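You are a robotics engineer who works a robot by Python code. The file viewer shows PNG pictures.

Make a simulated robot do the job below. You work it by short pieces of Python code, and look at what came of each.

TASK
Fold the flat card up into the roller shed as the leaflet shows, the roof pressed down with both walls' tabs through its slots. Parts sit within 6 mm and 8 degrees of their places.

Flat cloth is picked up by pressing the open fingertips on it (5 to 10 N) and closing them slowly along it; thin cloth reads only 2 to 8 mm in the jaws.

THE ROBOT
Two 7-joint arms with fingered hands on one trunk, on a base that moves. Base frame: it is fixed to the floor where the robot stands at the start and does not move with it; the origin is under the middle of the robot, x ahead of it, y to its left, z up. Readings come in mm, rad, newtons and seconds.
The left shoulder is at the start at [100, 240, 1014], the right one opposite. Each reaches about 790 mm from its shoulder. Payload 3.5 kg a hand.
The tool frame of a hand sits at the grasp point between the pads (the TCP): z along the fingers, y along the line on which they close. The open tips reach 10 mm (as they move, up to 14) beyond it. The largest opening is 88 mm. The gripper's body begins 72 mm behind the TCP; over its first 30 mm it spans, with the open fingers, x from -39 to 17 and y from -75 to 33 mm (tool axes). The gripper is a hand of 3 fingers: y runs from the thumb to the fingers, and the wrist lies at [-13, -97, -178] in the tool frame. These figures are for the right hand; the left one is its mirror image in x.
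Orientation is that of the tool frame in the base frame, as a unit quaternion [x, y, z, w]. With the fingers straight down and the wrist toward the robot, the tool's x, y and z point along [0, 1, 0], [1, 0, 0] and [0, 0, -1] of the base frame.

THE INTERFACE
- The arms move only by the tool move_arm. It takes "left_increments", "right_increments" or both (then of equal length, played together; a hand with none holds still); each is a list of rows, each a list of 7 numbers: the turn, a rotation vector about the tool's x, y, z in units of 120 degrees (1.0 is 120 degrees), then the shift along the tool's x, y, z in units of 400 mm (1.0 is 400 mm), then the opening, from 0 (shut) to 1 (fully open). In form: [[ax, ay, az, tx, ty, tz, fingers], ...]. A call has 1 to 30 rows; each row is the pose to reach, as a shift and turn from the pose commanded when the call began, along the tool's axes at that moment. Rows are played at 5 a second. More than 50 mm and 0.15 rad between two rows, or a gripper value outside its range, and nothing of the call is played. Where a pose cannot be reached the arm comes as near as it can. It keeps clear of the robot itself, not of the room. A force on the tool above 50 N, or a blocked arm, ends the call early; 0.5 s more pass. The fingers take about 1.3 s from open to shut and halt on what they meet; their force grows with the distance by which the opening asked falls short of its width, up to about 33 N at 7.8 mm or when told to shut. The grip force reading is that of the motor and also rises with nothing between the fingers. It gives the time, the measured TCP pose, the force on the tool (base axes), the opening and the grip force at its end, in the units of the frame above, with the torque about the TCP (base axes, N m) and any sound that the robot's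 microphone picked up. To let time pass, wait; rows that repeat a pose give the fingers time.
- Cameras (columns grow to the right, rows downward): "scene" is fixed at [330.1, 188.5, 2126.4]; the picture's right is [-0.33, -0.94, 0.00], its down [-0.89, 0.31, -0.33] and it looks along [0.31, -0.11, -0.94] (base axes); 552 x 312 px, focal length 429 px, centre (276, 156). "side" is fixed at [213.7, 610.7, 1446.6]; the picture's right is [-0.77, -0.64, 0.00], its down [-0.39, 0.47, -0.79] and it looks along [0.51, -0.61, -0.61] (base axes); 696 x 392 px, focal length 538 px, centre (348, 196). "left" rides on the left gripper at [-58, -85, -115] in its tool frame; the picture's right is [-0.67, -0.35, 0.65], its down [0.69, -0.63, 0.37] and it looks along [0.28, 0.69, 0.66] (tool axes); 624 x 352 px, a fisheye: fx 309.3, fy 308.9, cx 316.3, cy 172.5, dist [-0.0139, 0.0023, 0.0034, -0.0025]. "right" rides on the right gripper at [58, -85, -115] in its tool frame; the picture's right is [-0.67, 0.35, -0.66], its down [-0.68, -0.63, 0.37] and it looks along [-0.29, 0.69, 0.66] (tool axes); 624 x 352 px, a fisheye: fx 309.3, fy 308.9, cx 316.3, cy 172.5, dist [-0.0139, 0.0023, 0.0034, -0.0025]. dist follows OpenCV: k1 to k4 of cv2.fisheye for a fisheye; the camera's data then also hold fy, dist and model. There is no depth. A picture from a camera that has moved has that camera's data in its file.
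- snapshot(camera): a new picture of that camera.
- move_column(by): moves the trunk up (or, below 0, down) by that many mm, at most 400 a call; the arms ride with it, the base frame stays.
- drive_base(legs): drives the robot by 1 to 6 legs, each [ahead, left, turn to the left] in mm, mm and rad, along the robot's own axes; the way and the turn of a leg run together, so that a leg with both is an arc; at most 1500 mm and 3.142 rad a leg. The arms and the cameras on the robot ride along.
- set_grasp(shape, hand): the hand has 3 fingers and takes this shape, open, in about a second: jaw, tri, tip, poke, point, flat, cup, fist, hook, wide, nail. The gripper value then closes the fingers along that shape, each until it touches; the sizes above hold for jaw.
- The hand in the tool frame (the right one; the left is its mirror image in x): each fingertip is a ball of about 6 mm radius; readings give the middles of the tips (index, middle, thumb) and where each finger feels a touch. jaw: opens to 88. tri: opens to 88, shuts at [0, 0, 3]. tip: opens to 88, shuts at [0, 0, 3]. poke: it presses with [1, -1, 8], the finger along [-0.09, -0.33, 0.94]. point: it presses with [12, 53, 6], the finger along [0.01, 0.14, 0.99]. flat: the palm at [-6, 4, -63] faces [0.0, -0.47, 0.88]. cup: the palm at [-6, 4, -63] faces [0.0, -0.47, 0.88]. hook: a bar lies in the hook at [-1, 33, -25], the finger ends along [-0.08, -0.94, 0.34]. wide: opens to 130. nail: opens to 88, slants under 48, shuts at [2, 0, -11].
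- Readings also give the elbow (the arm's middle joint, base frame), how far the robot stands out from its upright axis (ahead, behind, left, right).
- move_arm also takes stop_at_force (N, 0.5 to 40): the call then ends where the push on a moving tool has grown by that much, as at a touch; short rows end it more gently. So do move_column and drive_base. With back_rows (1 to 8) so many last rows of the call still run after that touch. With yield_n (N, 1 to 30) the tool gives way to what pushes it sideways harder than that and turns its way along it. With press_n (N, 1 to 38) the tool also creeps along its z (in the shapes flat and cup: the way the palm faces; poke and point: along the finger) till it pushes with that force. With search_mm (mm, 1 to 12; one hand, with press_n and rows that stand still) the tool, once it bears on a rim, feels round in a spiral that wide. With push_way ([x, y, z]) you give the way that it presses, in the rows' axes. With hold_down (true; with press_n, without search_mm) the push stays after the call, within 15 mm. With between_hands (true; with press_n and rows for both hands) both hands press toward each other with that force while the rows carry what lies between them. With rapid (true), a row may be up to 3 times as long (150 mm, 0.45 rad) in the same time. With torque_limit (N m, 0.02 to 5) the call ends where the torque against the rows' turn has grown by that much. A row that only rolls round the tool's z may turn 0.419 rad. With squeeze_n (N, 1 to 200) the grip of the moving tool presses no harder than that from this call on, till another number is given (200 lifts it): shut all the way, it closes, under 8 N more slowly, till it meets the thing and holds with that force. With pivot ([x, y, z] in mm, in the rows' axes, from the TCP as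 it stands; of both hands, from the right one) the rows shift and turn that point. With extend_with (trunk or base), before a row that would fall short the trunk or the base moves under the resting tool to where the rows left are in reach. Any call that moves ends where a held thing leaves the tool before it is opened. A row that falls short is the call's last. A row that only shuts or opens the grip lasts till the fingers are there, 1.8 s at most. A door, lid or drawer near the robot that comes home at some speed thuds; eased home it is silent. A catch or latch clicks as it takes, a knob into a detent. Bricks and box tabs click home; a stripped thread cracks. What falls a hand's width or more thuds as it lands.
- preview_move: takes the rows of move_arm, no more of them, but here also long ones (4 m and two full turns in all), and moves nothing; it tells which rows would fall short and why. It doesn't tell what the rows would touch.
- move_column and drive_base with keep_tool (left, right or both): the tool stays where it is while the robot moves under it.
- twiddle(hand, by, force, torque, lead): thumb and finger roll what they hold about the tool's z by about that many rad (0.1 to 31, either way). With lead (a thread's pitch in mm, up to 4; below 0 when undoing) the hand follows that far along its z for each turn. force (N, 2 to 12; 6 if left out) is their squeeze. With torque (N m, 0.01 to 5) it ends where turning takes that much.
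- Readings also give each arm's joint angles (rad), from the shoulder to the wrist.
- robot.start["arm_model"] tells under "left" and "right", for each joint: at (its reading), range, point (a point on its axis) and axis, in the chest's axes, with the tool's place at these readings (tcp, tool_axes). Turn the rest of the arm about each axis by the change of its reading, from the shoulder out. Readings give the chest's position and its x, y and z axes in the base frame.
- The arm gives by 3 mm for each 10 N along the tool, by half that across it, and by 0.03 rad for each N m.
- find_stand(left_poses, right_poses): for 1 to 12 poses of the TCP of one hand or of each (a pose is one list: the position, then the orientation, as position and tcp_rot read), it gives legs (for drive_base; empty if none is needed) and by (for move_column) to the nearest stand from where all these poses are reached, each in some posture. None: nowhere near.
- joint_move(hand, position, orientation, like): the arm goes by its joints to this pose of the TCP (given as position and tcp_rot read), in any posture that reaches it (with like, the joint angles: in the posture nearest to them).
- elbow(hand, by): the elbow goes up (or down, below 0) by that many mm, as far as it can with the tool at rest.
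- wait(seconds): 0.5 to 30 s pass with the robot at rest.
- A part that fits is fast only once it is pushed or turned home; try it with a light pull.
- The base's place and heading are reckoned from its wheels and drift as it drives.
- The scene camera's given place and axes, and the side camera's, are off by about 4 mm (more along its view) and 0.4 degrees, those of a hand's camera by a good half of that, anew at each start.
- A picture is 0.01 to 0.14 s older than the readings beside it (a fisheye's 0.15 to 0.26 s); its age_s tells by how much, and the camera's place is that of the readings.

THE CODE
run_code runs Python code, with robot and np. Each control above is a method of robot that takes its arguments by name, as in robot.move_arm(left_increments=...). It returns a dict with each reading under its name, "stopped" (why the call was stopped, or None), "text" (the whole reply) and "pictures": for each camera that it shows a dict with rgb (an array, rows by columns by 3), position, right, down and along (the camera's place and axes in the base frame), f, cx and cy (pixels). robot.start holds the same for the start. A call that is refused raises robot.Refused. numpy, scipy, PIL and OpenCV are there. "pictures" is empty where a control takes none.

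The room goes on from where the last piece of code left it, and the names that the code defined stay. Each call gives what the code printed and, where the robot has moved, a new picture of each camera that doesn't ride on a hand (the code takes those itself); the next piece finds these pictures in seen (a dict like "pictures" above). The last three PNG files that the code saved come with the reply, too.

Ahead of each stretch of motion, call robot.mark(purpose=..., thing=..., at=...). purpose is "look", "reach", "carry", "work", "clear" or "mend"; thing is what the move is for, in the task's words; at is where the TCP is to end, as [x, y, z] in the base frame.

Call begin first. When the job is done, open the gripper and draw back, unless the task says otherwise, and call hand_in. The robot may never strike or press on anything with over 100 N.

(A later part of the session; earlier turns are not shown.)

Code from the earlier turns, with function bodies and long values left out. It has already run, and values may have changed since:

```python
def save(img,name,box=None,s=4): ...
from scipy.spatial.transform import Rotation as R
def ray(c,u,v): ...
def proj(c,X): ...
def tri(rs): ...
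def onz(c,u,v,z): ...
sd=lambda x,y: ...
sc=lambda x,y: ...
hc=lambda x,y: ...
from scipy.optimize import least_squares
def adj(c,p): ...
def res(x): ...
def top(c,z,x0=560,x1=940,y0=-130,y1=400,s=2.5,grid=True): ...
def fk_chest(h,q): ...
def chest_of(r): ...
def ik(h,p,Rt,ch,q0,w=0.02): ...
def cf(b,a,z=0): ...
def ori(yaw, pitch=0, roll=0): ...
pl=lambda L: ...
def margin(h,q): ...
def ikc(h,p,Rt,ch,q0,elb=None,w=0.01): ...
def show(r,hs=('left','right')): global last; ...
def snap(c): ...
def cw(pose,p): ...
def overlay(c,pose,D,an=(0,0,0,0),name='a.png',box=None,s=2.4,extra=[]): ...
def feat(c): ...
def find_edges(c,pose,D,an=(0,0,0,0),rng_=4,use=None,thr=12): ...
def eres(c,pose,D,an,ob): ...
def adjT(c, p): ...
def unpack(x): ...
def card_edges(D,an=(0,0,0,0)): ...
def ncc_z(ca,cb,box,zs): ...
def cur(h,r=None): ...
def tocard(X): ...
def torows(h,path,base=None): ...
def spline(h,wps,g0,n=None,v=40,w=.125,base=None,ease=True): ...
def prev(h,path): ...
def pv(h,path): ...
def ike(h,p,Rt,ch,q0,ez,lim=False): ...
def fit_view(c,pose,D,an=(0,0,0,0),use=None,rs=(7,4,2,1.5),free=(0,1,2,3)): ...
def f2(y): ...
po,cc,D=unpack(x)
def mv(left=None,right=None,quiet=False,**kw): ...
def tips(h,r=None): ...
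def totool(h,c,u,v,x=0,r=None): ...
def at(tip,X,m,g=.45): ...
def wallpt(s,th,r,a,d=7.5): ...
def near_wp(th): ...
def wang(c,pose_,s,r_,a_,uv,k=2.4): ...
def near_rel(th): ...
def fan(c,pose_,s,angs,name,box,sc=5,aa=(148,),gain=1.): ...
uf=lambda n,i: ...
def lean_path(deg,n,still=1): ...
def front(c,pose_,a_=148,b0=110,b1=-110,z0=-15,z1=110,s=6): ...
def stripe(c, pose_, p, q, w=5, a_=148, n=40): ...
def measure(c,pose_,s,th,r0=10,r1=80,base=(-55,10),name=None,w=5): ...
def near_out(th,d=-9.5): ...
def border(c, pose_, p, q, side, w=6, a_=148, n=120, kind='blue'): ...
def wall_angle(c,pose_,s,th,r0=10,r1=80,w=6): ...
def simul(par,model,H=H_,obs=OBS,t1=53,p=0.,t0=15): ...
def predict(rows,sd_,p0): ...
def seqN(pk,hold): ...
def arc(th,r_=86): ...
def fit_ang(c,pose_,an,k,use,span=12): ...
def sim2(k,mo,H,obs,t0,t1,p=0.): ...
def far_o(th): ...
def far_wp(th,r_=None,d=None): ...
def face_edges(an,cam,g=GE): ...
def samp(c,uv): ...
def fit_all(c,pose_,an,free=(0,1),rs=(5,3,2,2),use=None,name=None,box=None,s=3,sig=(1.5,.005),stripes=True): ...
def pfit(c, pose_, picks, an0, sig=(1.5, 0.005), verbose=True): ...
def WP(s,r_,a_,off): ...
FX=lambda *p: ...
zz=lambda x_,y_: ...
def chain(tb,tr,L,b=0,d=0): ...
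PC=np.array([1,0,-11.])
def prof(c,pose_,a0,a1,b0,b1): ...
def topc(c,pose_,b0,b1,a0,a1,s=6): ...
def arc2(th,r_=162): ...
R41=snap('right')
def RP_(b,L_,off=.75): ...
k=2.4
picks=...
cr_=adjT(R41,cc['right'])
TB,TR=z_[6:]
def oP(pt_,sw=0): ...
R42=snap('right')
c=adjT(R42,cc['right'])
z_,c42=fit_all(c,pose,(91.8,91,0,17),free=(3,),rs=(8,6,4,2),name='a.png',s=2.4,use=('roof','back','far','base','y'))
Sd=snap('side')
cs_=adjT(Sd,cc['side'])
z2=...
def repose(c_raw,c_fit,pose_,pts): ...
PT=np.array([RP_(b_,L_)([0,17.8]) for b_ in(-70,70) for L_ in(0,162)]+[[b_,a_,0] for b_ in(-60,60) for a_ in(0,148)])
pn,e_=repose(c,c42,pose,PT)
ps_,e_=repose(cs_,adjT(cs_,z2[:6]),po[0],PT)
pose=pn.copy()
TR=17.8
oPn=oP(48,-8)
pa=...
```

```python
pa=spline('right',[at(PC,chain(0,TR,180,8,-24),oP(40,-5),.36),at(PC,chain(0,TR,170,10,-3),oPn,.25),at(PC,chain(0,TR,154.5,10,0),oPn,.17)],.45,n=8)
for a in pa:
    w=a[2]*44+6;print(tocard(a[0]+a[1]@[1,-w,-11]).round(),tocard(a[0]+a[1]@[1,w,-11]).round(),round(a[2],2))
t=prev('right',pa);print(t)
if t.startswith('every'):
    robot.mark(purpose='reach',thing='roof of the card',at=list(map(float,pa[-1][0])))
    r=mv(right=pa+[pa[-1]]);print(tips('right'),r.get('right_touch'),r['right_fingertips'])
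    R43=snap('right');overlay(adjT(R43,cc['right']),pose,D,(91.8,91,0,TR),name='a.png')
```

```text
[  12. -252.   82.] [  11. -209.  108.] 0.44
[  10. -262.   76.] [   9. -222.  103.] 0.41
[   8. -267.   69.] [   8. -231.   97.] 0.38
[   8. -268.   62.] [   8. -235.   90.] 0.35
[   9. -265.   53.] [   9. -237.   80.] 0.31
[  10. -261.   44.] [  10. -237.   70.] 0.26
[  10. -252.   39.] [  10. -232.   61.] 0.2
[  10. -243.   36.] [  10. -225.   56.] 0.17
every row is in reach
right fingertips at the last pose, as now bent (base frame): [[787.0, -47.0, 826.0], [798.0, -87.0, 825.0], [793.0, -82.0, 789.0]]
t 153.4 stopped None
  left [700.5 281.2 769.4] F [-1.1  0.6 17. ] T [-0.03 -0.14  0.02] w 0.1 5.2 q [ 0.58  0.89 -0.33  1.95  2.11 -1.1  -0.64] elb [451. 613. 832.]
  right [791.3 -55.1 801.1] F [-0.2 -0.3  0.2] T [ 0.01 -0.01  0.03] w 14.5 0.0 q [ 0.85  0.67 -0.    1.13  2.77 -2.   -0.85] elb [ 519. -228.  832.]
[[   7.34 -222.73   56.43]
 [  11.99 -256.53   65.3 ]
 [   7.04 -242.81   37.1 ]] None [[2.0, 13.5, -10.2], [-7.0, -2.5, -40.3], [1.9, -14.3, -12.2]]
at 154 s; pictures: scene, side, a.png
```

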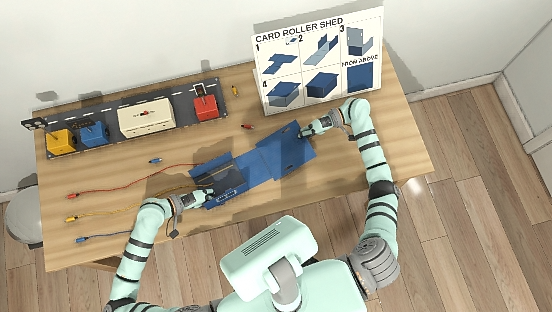

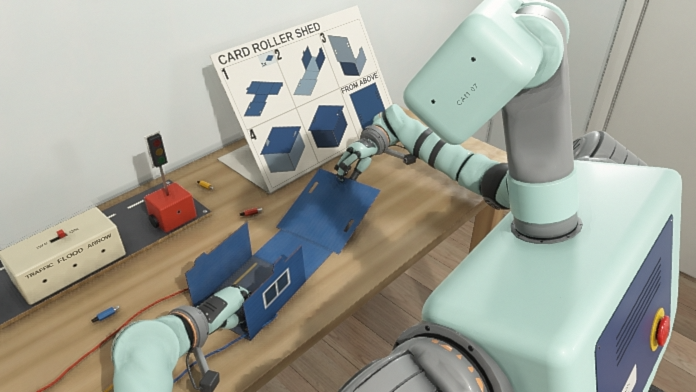

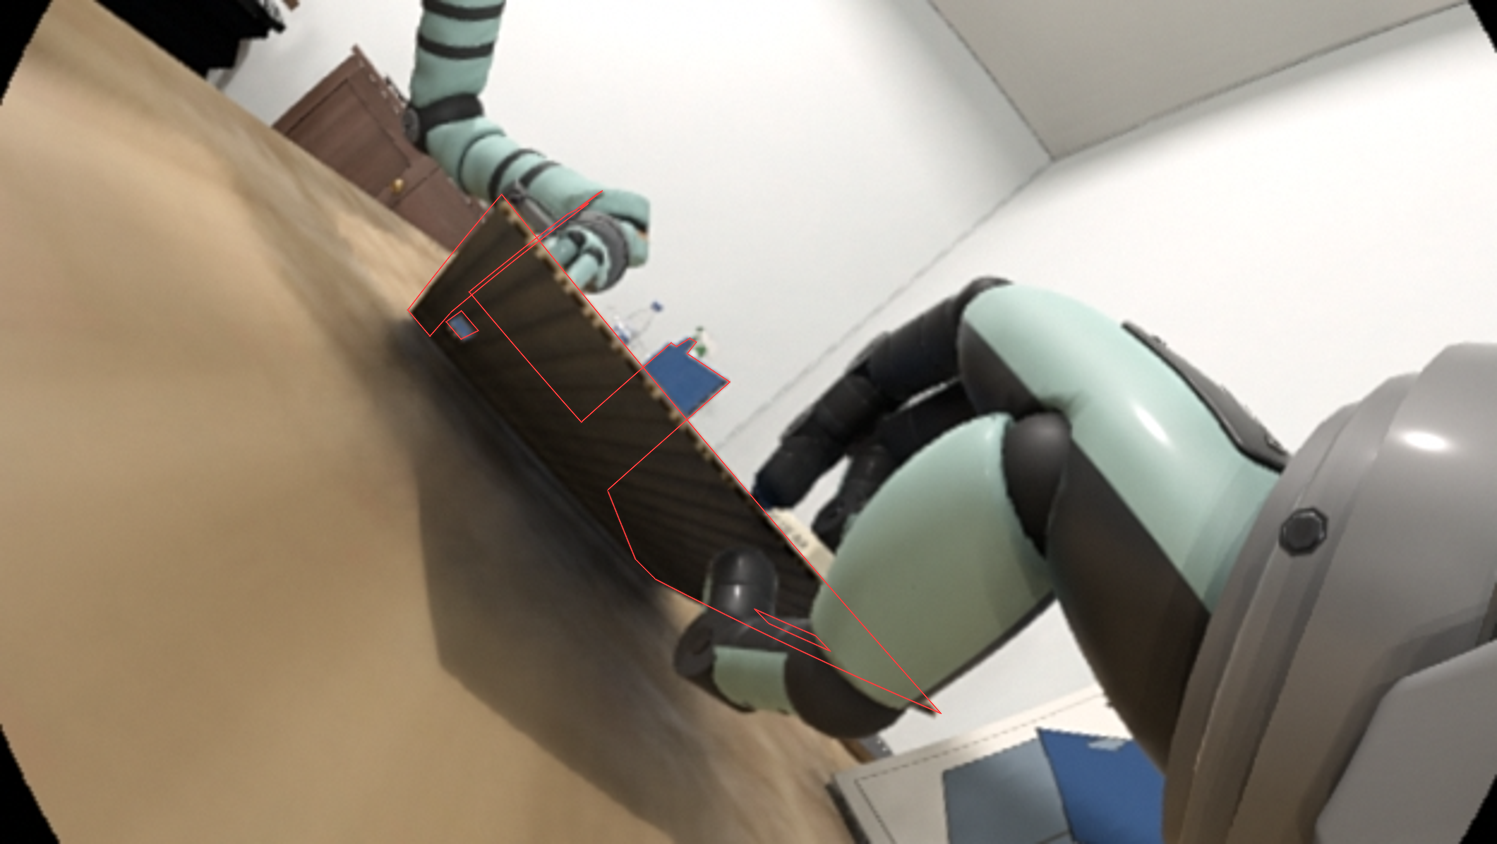

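```python
p,m=cur('right')
robot.mark(purpose='work',thing='back and roof of the card',at=list(map(float,at(PC,chain(90,18,153,10),ori(90,-5))[0])))
r=mv(right=[(p,m,0.)],squeeze_n=5);print(tips('right'),r.get('right_touch'),r['right_fingertips'])
R44=snap('right');overlay(adjT(R44,cc['right']),pose,D,(91.8,91,0,TR),name='a.png')
```

```text
t 156.1 stopped None
  left [700.5 281.3 769.4] F [-1.8  0.9 16.4] T [-0.03 -0.15  0.  ] w 0.1 5.2 q [ 0.58  0.89 -0.33  1.95  2.11 -1.1  -0.64] elb [451. 613. 832.]
  right [791.3 -54.9 801.1] F [0.  1.7 0.6] T [ 0.02  0.04 -0.01] w 2.0 4.9 q [ 0.85  0.67 -0.    1.13  2.77 -2.   -0.85] elb [ 518. -229.  830.]
[[   6.45 -227.19   49.86]
 [  11.83 -259.6    67.97]
 [   7.23 -239.78   40.88]] [[6.6, 1.5, -4.6], None, [2.2, -4.7, -13.7]] [[3.0, 5.5, -9.4], [-7.4, -2.7, -44.5], [1.7, -9.6, -12.6]]
at 157 s; pictures: scene, side, a.png
```

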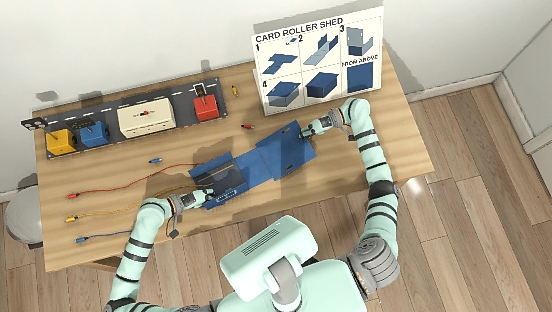

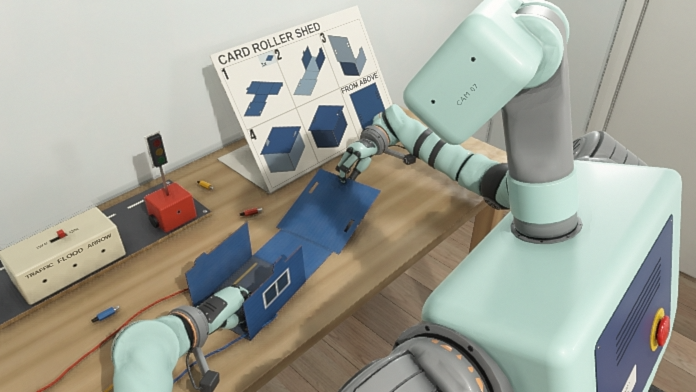

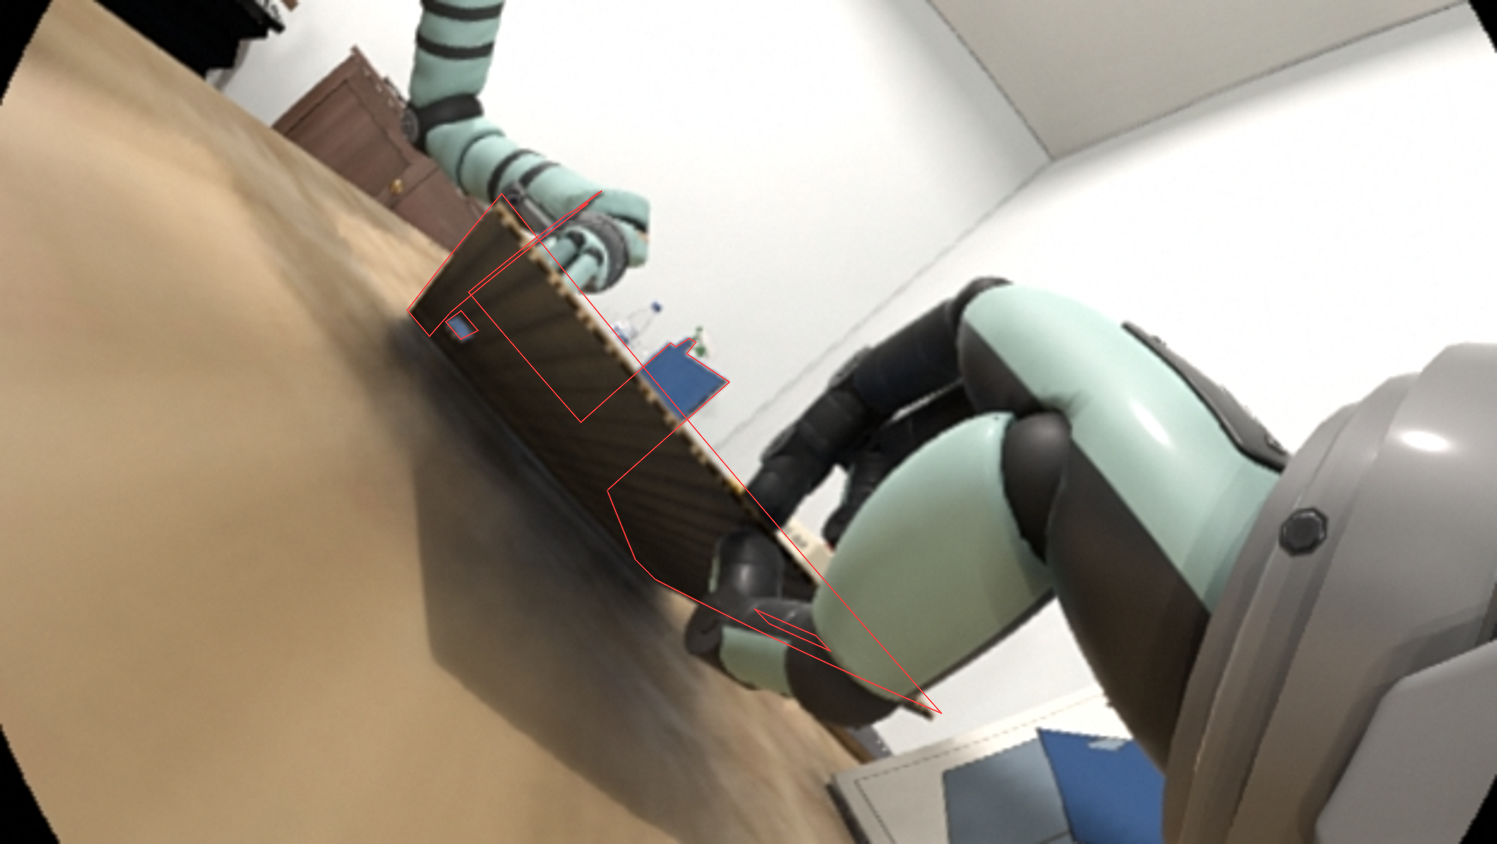

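```python
PG=np.array([2.3,-2,-11.]);p,m=cur('right');g0=tocard(p+m@PG);print(g0)
LG=np.hypot(g0[1]+87.3,g0[2]+.75);F0=np.degrees(np.arctan2(g0[2]+.75,-g0[1]-87.3));BG=g0[0];print(LG,F0)
def swing(tb,tr):return at(PG,chain(tb,tr,LG,BG),oP(min(48,104-tb-tr),np.interp(tb,[20,70],[-8,0])),0.)
pa=[swing(t,np.interp(t,[0,30],[F0,21])) for t in(1.5,5,10,16,22,28,34,40,46,52,58,64,70,75,79.5,83,85,86,86)]
t=prev('right',pa);print(t)
if t.startswith('every'):
    r=mv(right=pa);print(tips('right'),r.get('right_touch'),r['right_fingertips'])
    R45=snap('right');L45=snap('left');overlay(adjT(R45,cc['right']),pose,D,(91.8,91,86,21),name='a.png');overlay(adjT(L45,cc['left']),pose,D,(91.8,91,86,21),name='b.png')
```

```text
[   6.89 -233.46   45.41]
153.27516164472803 17.527458897635317
every row is in reach
right fingertips at the last pose, as now bent (base frame): [[748.0, 210.0, 992.0], [759.0, 206.0, 1030.0], [751.0, 197.0, 995.0]]
t 163.3 stopped None
  left [700.7 281.6 769.4] F [ 0.7 -0.8 16.4] T [-0.06 -0.13  0.  ] w 0.1 5.0 q [ 0.58  0.89 -0.33  1.95  2.1  -1.1  -0.64] elb [449. 614. 829.]
  right [752.1 207.2 982.1] F [-1.6  0.1 -0.6] T [-0.05 -0.02  0.02] w 0.1 4.7 q [ 1.78  0.55 -0.77  1.39  2.32 -1.86  0.11] elb [ 642.  -96. 1039.]
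[[  5.6   44.76 230.09]
 [ 15.04  41.17 269.29]
 [  6.9   34.4  232.88]] [[4.4, 1.3, -9.6], None, [-0.7, -3.1, -6.4]] [[3.2, 3.5, -9.5], [-6.4, -2.3, -48.4], [1.9, -7.0, -11.7]]
at 164 s; pictures: scene, side, a.png, b.png
```

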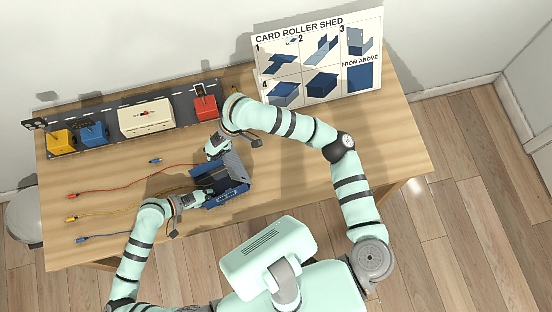

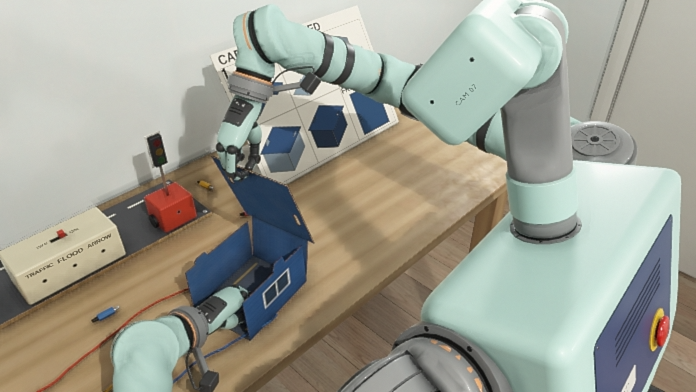

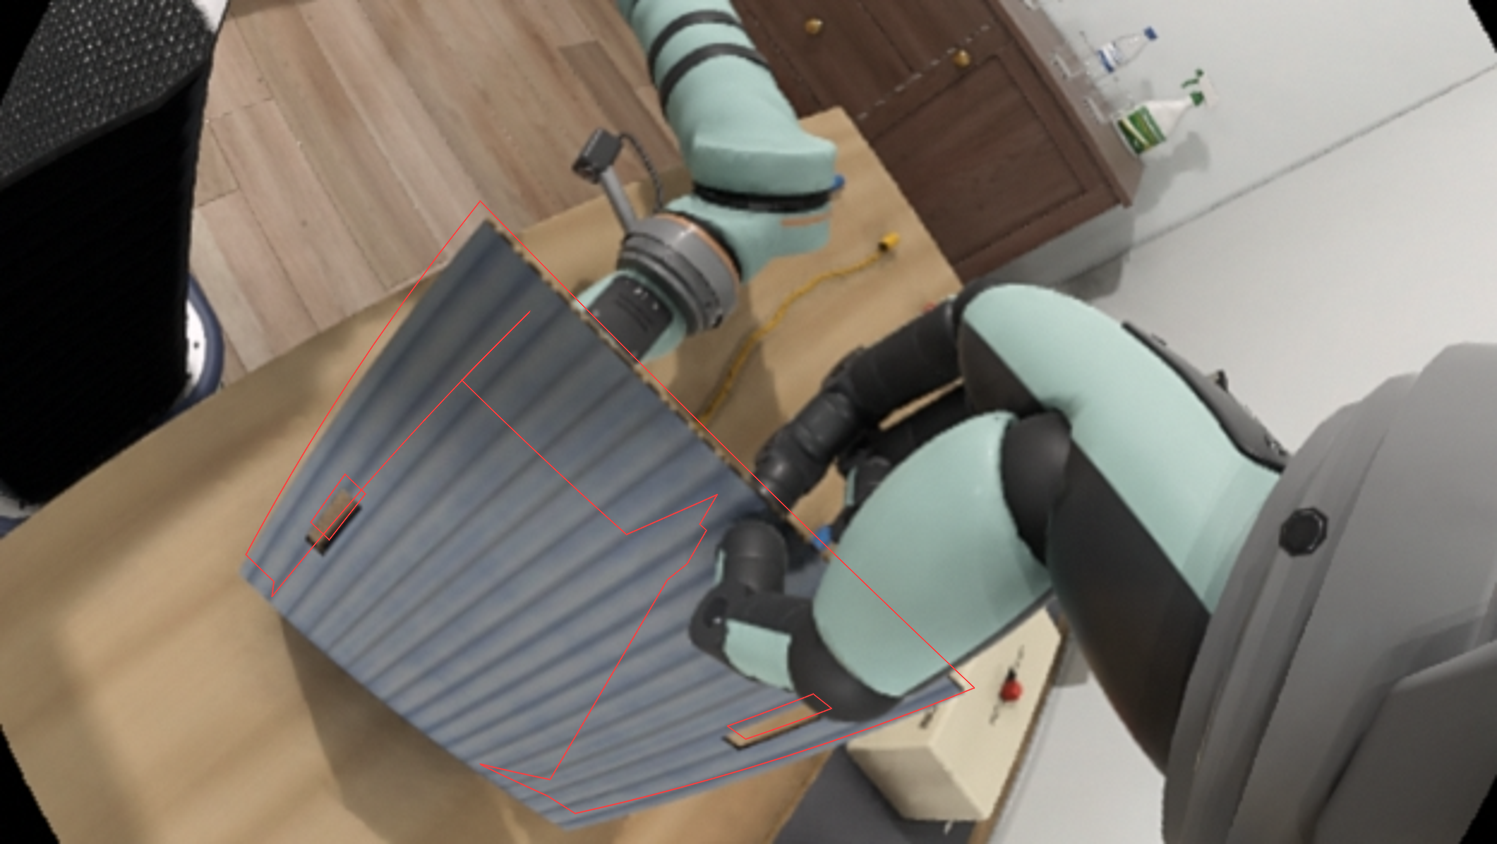

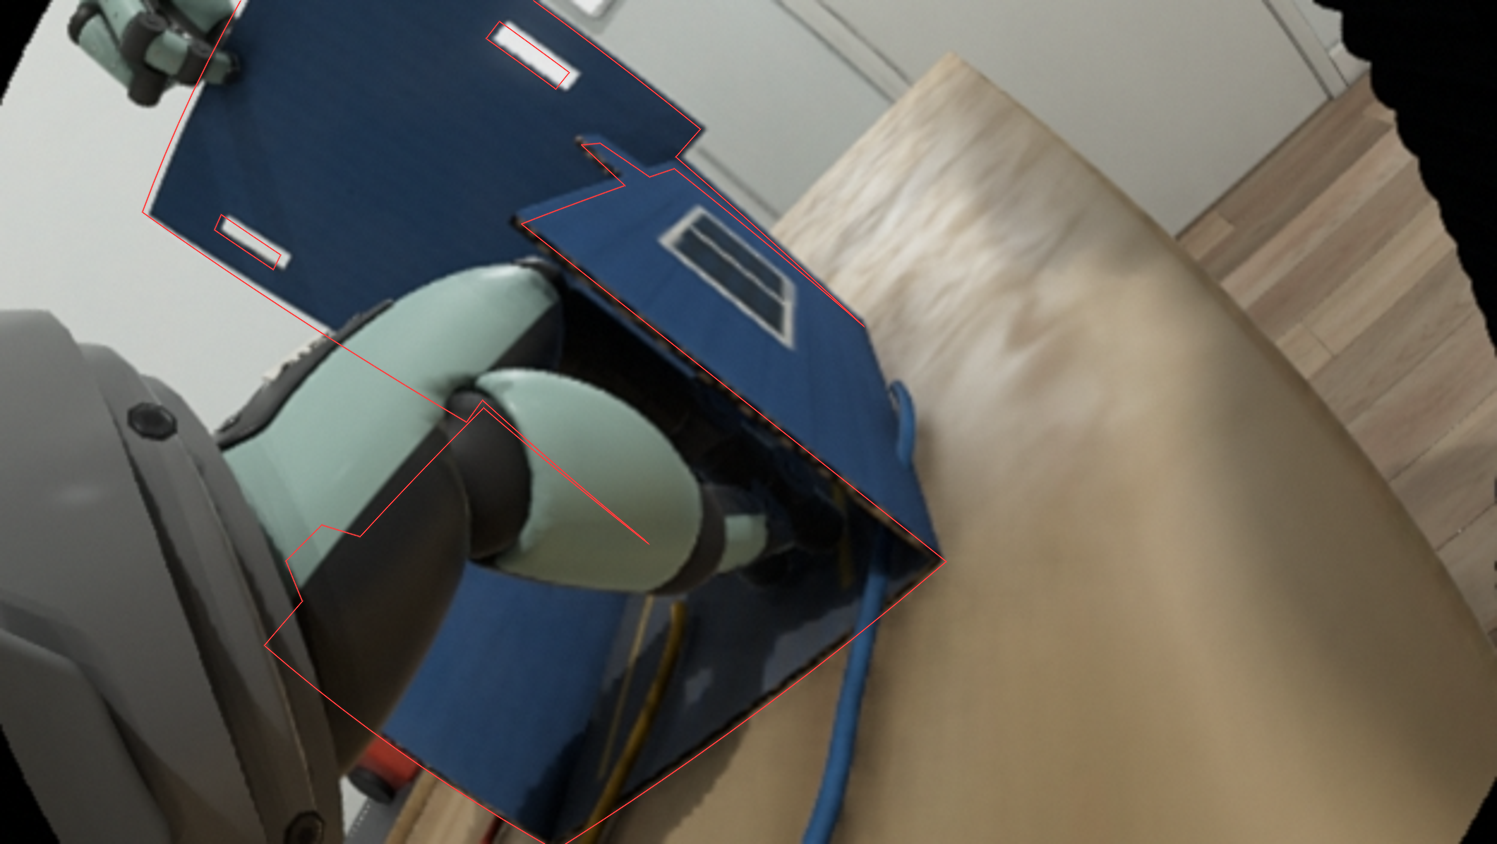

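```python
k=2.4;cR45=adjT(R45,cc['right']);cL45=adjT(L45,cc['left'])
picks=[(RP_(-73,162,-.75),np.array([484,222])/k),(RP_(-73,0,-.75),np.array([241,573])/k),(RP_(73,0,-.75),np.array([566,830])/k),(RP_(73,162,-.75),np.array([965,690])/k)]
z_,c45=pfit(cR45,pose,picks,np.array([80,30.]),sig=(1.,.003))
p,m=cur('right')
# edge relative to the fingers
e1,e2=[cw(pose,RP_(b_,162,0)(z_[6:]))[0] for b_ in(-73,73)]
sh=cR45['position']-c45['position'];print('edge in tool',m.T@((e1+e2)/2+sh-p),'hinge',RP_(0,0)(z_[6:]))
zl,_=fit_all(cL45,pose,(91.8,91,z_[6],z_[7]),free=(0,1,2,3),rs=(6,4,3,2),name='b.png',s=2.4,stripes=False)
Sd=snap('side');save(Sd['rgb'],'a.png',(170,120,350,350),5)
g=(np.clip(R45['rgb']/255.*1.6,0,1)**.7*255).astype(np.uint8);save(g,'c.png',(270,160,380,280),8)
```

```text
angles [82.39 27.4 ] +- [0.86 1.01] cam [-0.99 -1.3  -0.78] [ 0.13 -0.08 -0.11] res [ 0.  -0.5 -0.6  0.3  1.2 -0.2 -0.7  0.3]
edge in tool [  6.99   1.62 -17.22] hinge [  0.   -10.86  85.53]
angles [91.49 91.14 75.82 38.09] +- [0.23 1.   2.24 4.77] cam [1.32 0.85 2.08] [-0.33  0.08  0.01] rms 0.21 {'near': 21, 'far': 11, 'base': 22, 'back': 11, 'roof': 4}
at 166 s; pictures: b.png, a.png, c.png
```

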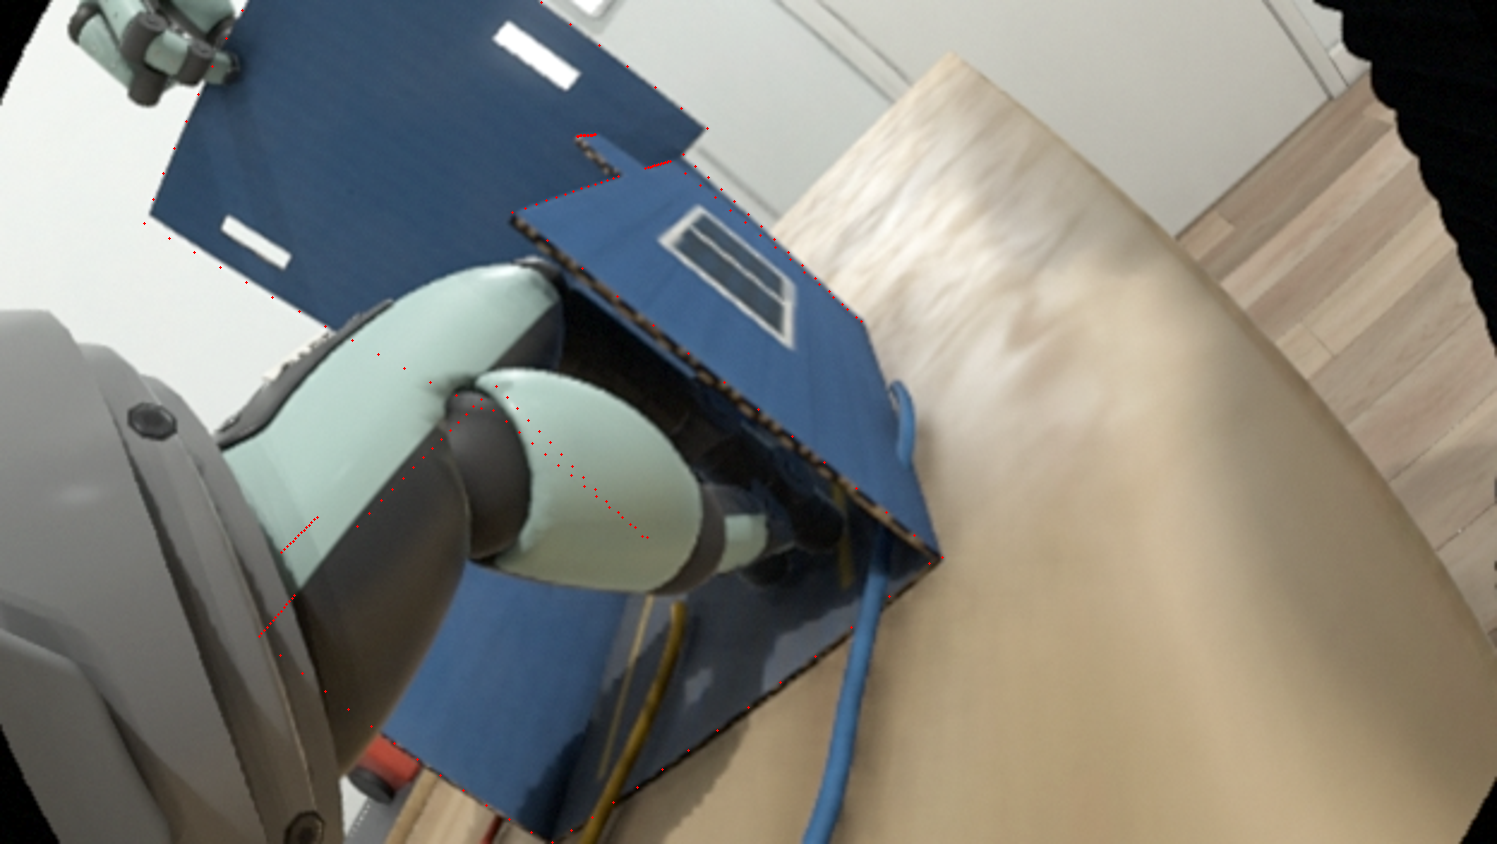

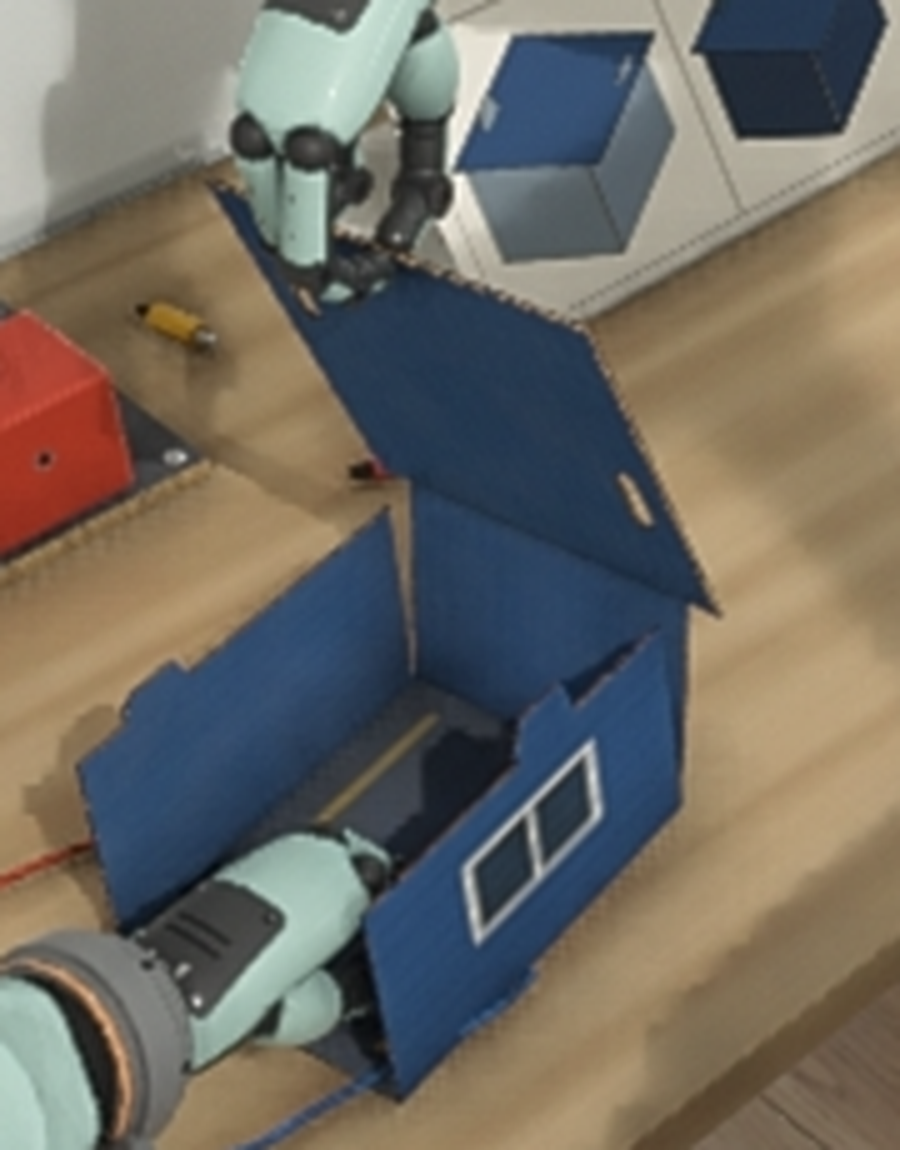

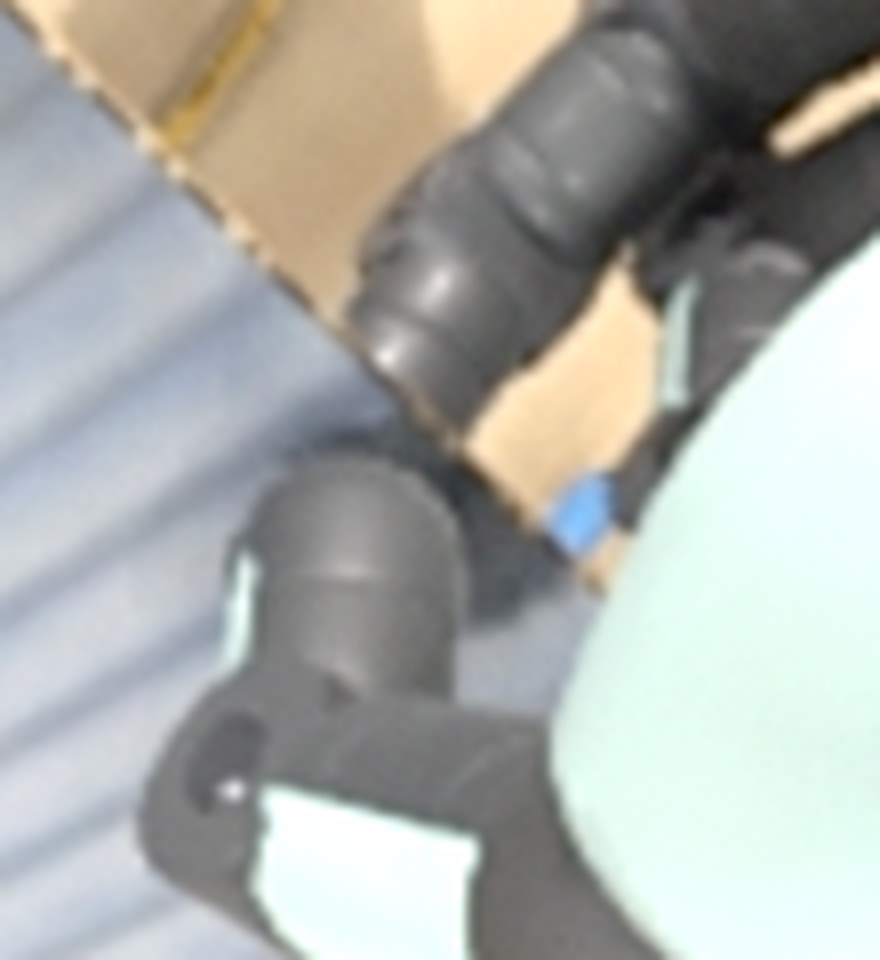

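```python
p,m=cur('right');g1=tocard(p+m@PG);hg=RP_(0,0,0)([82.4,0]);LG=np.hypot(g1[1]-hg[1],g1[2]-hg[2]);A1=np.degrees(np.arctan2(g1[2]-hg[2],-(g1[1]-hg[1])));print(g1,LG,A1)
def sw2(tb,ab,pt_):return at(PG,chain(tb,ab-tb,LG,BG),oP(pt_,0),0.)
us=(.12,.33,.56,.78,.93,1,1,1,1,1,1,1)
pa=[sw2(82.4+7.4*u,A1+(125-A1)*u,-3-9*u) for u in us]
r=mv(right=pa);print(tips('right'),r.get('right_touch'),r.get('right_mean force'))
R46=snap('right');Sd=snap('side');save(Sd['rgb'],'a.png',(160,140,340,350),5)
overlay(adjT(R46,cc['right']),pose,D,(91.8,91,90,35),name='b.png')
```

```text
[  6.49  39.36 231.9 ] 154.72664870006307 109.20681591265986
t 170.9 stopped None
  left [700.3 279.3 769.5] F [-0.6 -0.6 15.5] T [-0.03 -0.16  0.04] w 0.1 4.8 q [ 0.58  0.89 -0.33  1.95  2.1  -1.1  -0.64] elb [449. 614. 829.]
  right [745.1 253.5 963.7] F [ 2.  -0.3  0.8] T [-0.04 -0.01 -0.02] w 0.1 5.5 q [ 1.9   0.39 -0.89  1.25  2.28 -1.9   0.17] elb [ 646.  -42. 1056.]
[[  4.15  93.36 211.12]
 [ 14.86  95.14 250.27]
 [  6.22  82.13 215.59]] [[4.2, 1.4, -11.1], None, [-1.3, -2.3, -4.7]] [2.15, 0.13, 0.76]
at 172 s; pictures: scene, side, a.png, b.png
```

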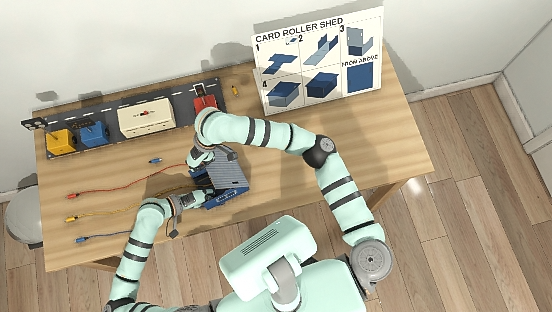

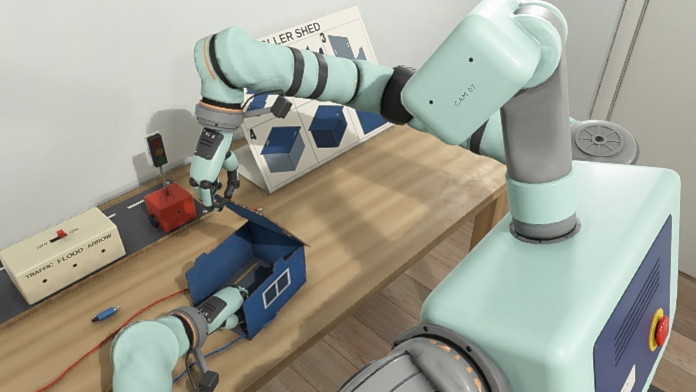

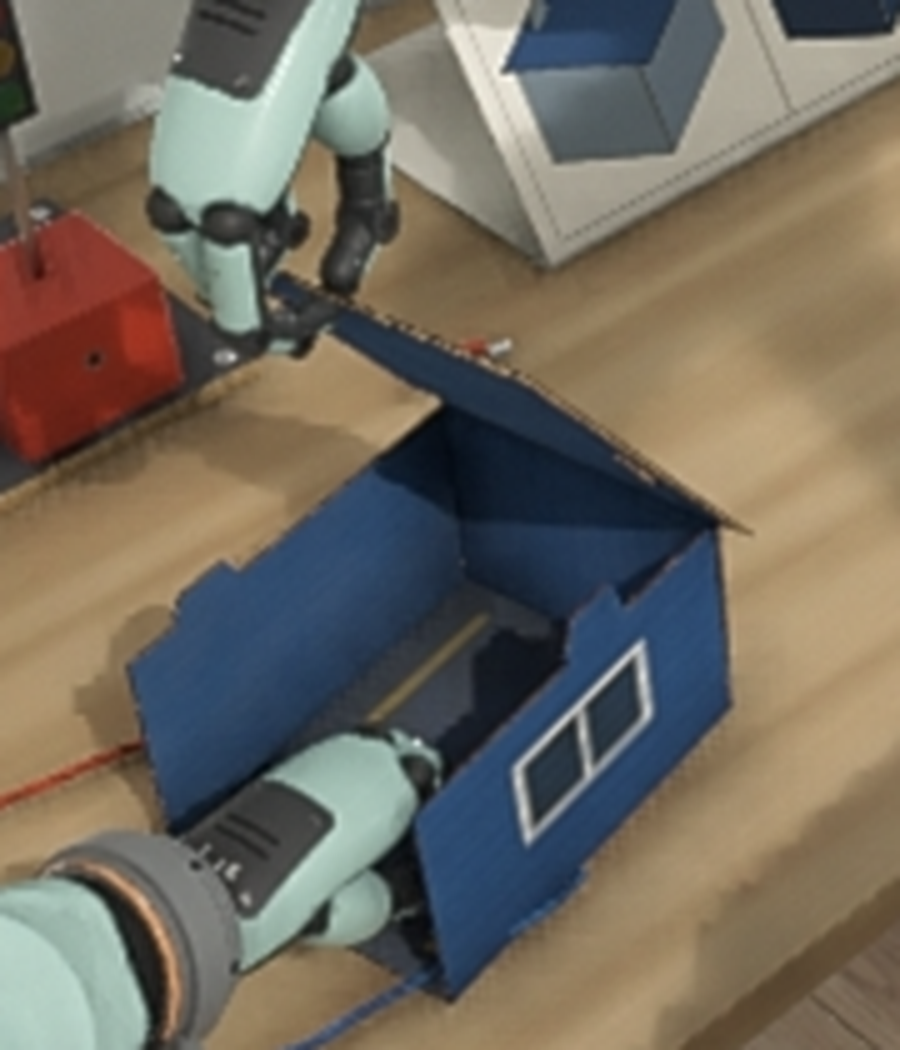

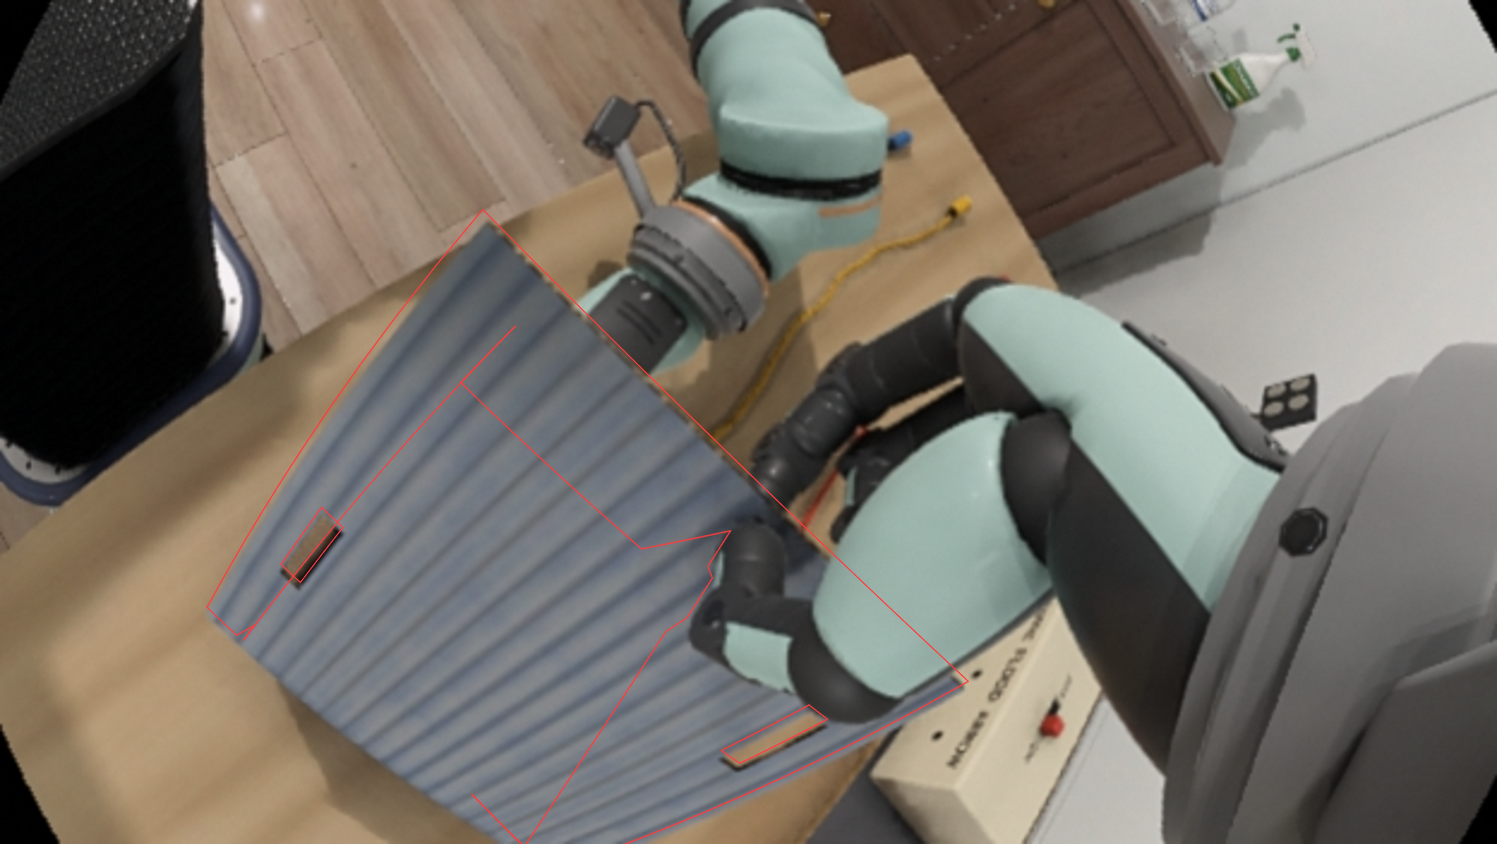

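```python
p,m=cur('right');t0=tips('right')[2]
def thumb_at(g):return np.array([np.interp(g,[0,.45],[1.9,.7]),-7-19.3*g/.45,-11.6])
def roofpt(ab,L_,d=8,b=8):return chain(90,ab-90,L_,b,d)
print(t0,tocard(roofpt(125,152,7)))
pa=[]
for g,L_ in((.12,153),(.26,152),(.38,150),(.45,146),(.45,141)):
    pa.append(at(thumb_at(g),roofpt(125.5,L_,7.5),oP(-12+g*8),g))
for ab,L_ in((128,138),(133,138),(139,138.5),(145,139),(150,139.5),(154.5,140),(157,140.5),(158,141),(158,141)):
    pa.append(at(thumb_at(.45),roofpt(ab,L_),oP(np.interp(ab,[128,158],[-8,-4])),.45))
t=prev('right',pa);print(t)
if t.startswith('every'):
    robot.mark(purpose='work',thing='roof of the card',at=list(map(float,at(thumb_at(.45),roofpt(180,143),oP(-2))[0])))
    r=mv(right=pa);print(tips('right'),r.get('right_touch'))
    R47=snap('right');Sd=snap('side');save(Sd['rgb'],'a.png',(160,160,340,350),6)
    overlay(adjT(R47,cc['right']),pose,D,(91.8,91,90,68),name='b.png')
    L47=snap('left');overlay(adjT(L47,cc['left']),pose,D,(91.8,91,90,68),name='c.png')
```

```text
[  6.22  82.13 215.59] [  8.    81.45 215.08]
every row is in reach
right fingertips at the last pose, as now bent (base frame): [[732.0, 321.0, 904.0], [743.0, 320.0, 943.0], [735.0, 310.0, 908.0]]
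t 177.9 stopped None
  left [700.2 279.3 769.5] F [ 0.9  0.2 14.9] T [-0.1  -0.14  0.01] w 0.1 4.9 q [ 0.58  0.9  -0.33  1.95  2.1  -1.1  -0.63] elb [449. 615. 831.]
  right [735.9 316.8 895.6] F [ 0.3 -0.7 -0.3] T [-0.01 -0.03  0.03] w 43.0 0.0 q [ 1.74  0.23 -0.85  1.21  2.02 -1.68  0.05] elb [640. -13. 995.]
[[  7.54 177.98 143.48]
 [ 14.89 151.56 172.91]
 [  8.67 123.4  147.23]] [None, None, [-2.8, -25.7, -3.8]]
at 181 s; pictures: scene, side, a.png, b.png, c.png
```

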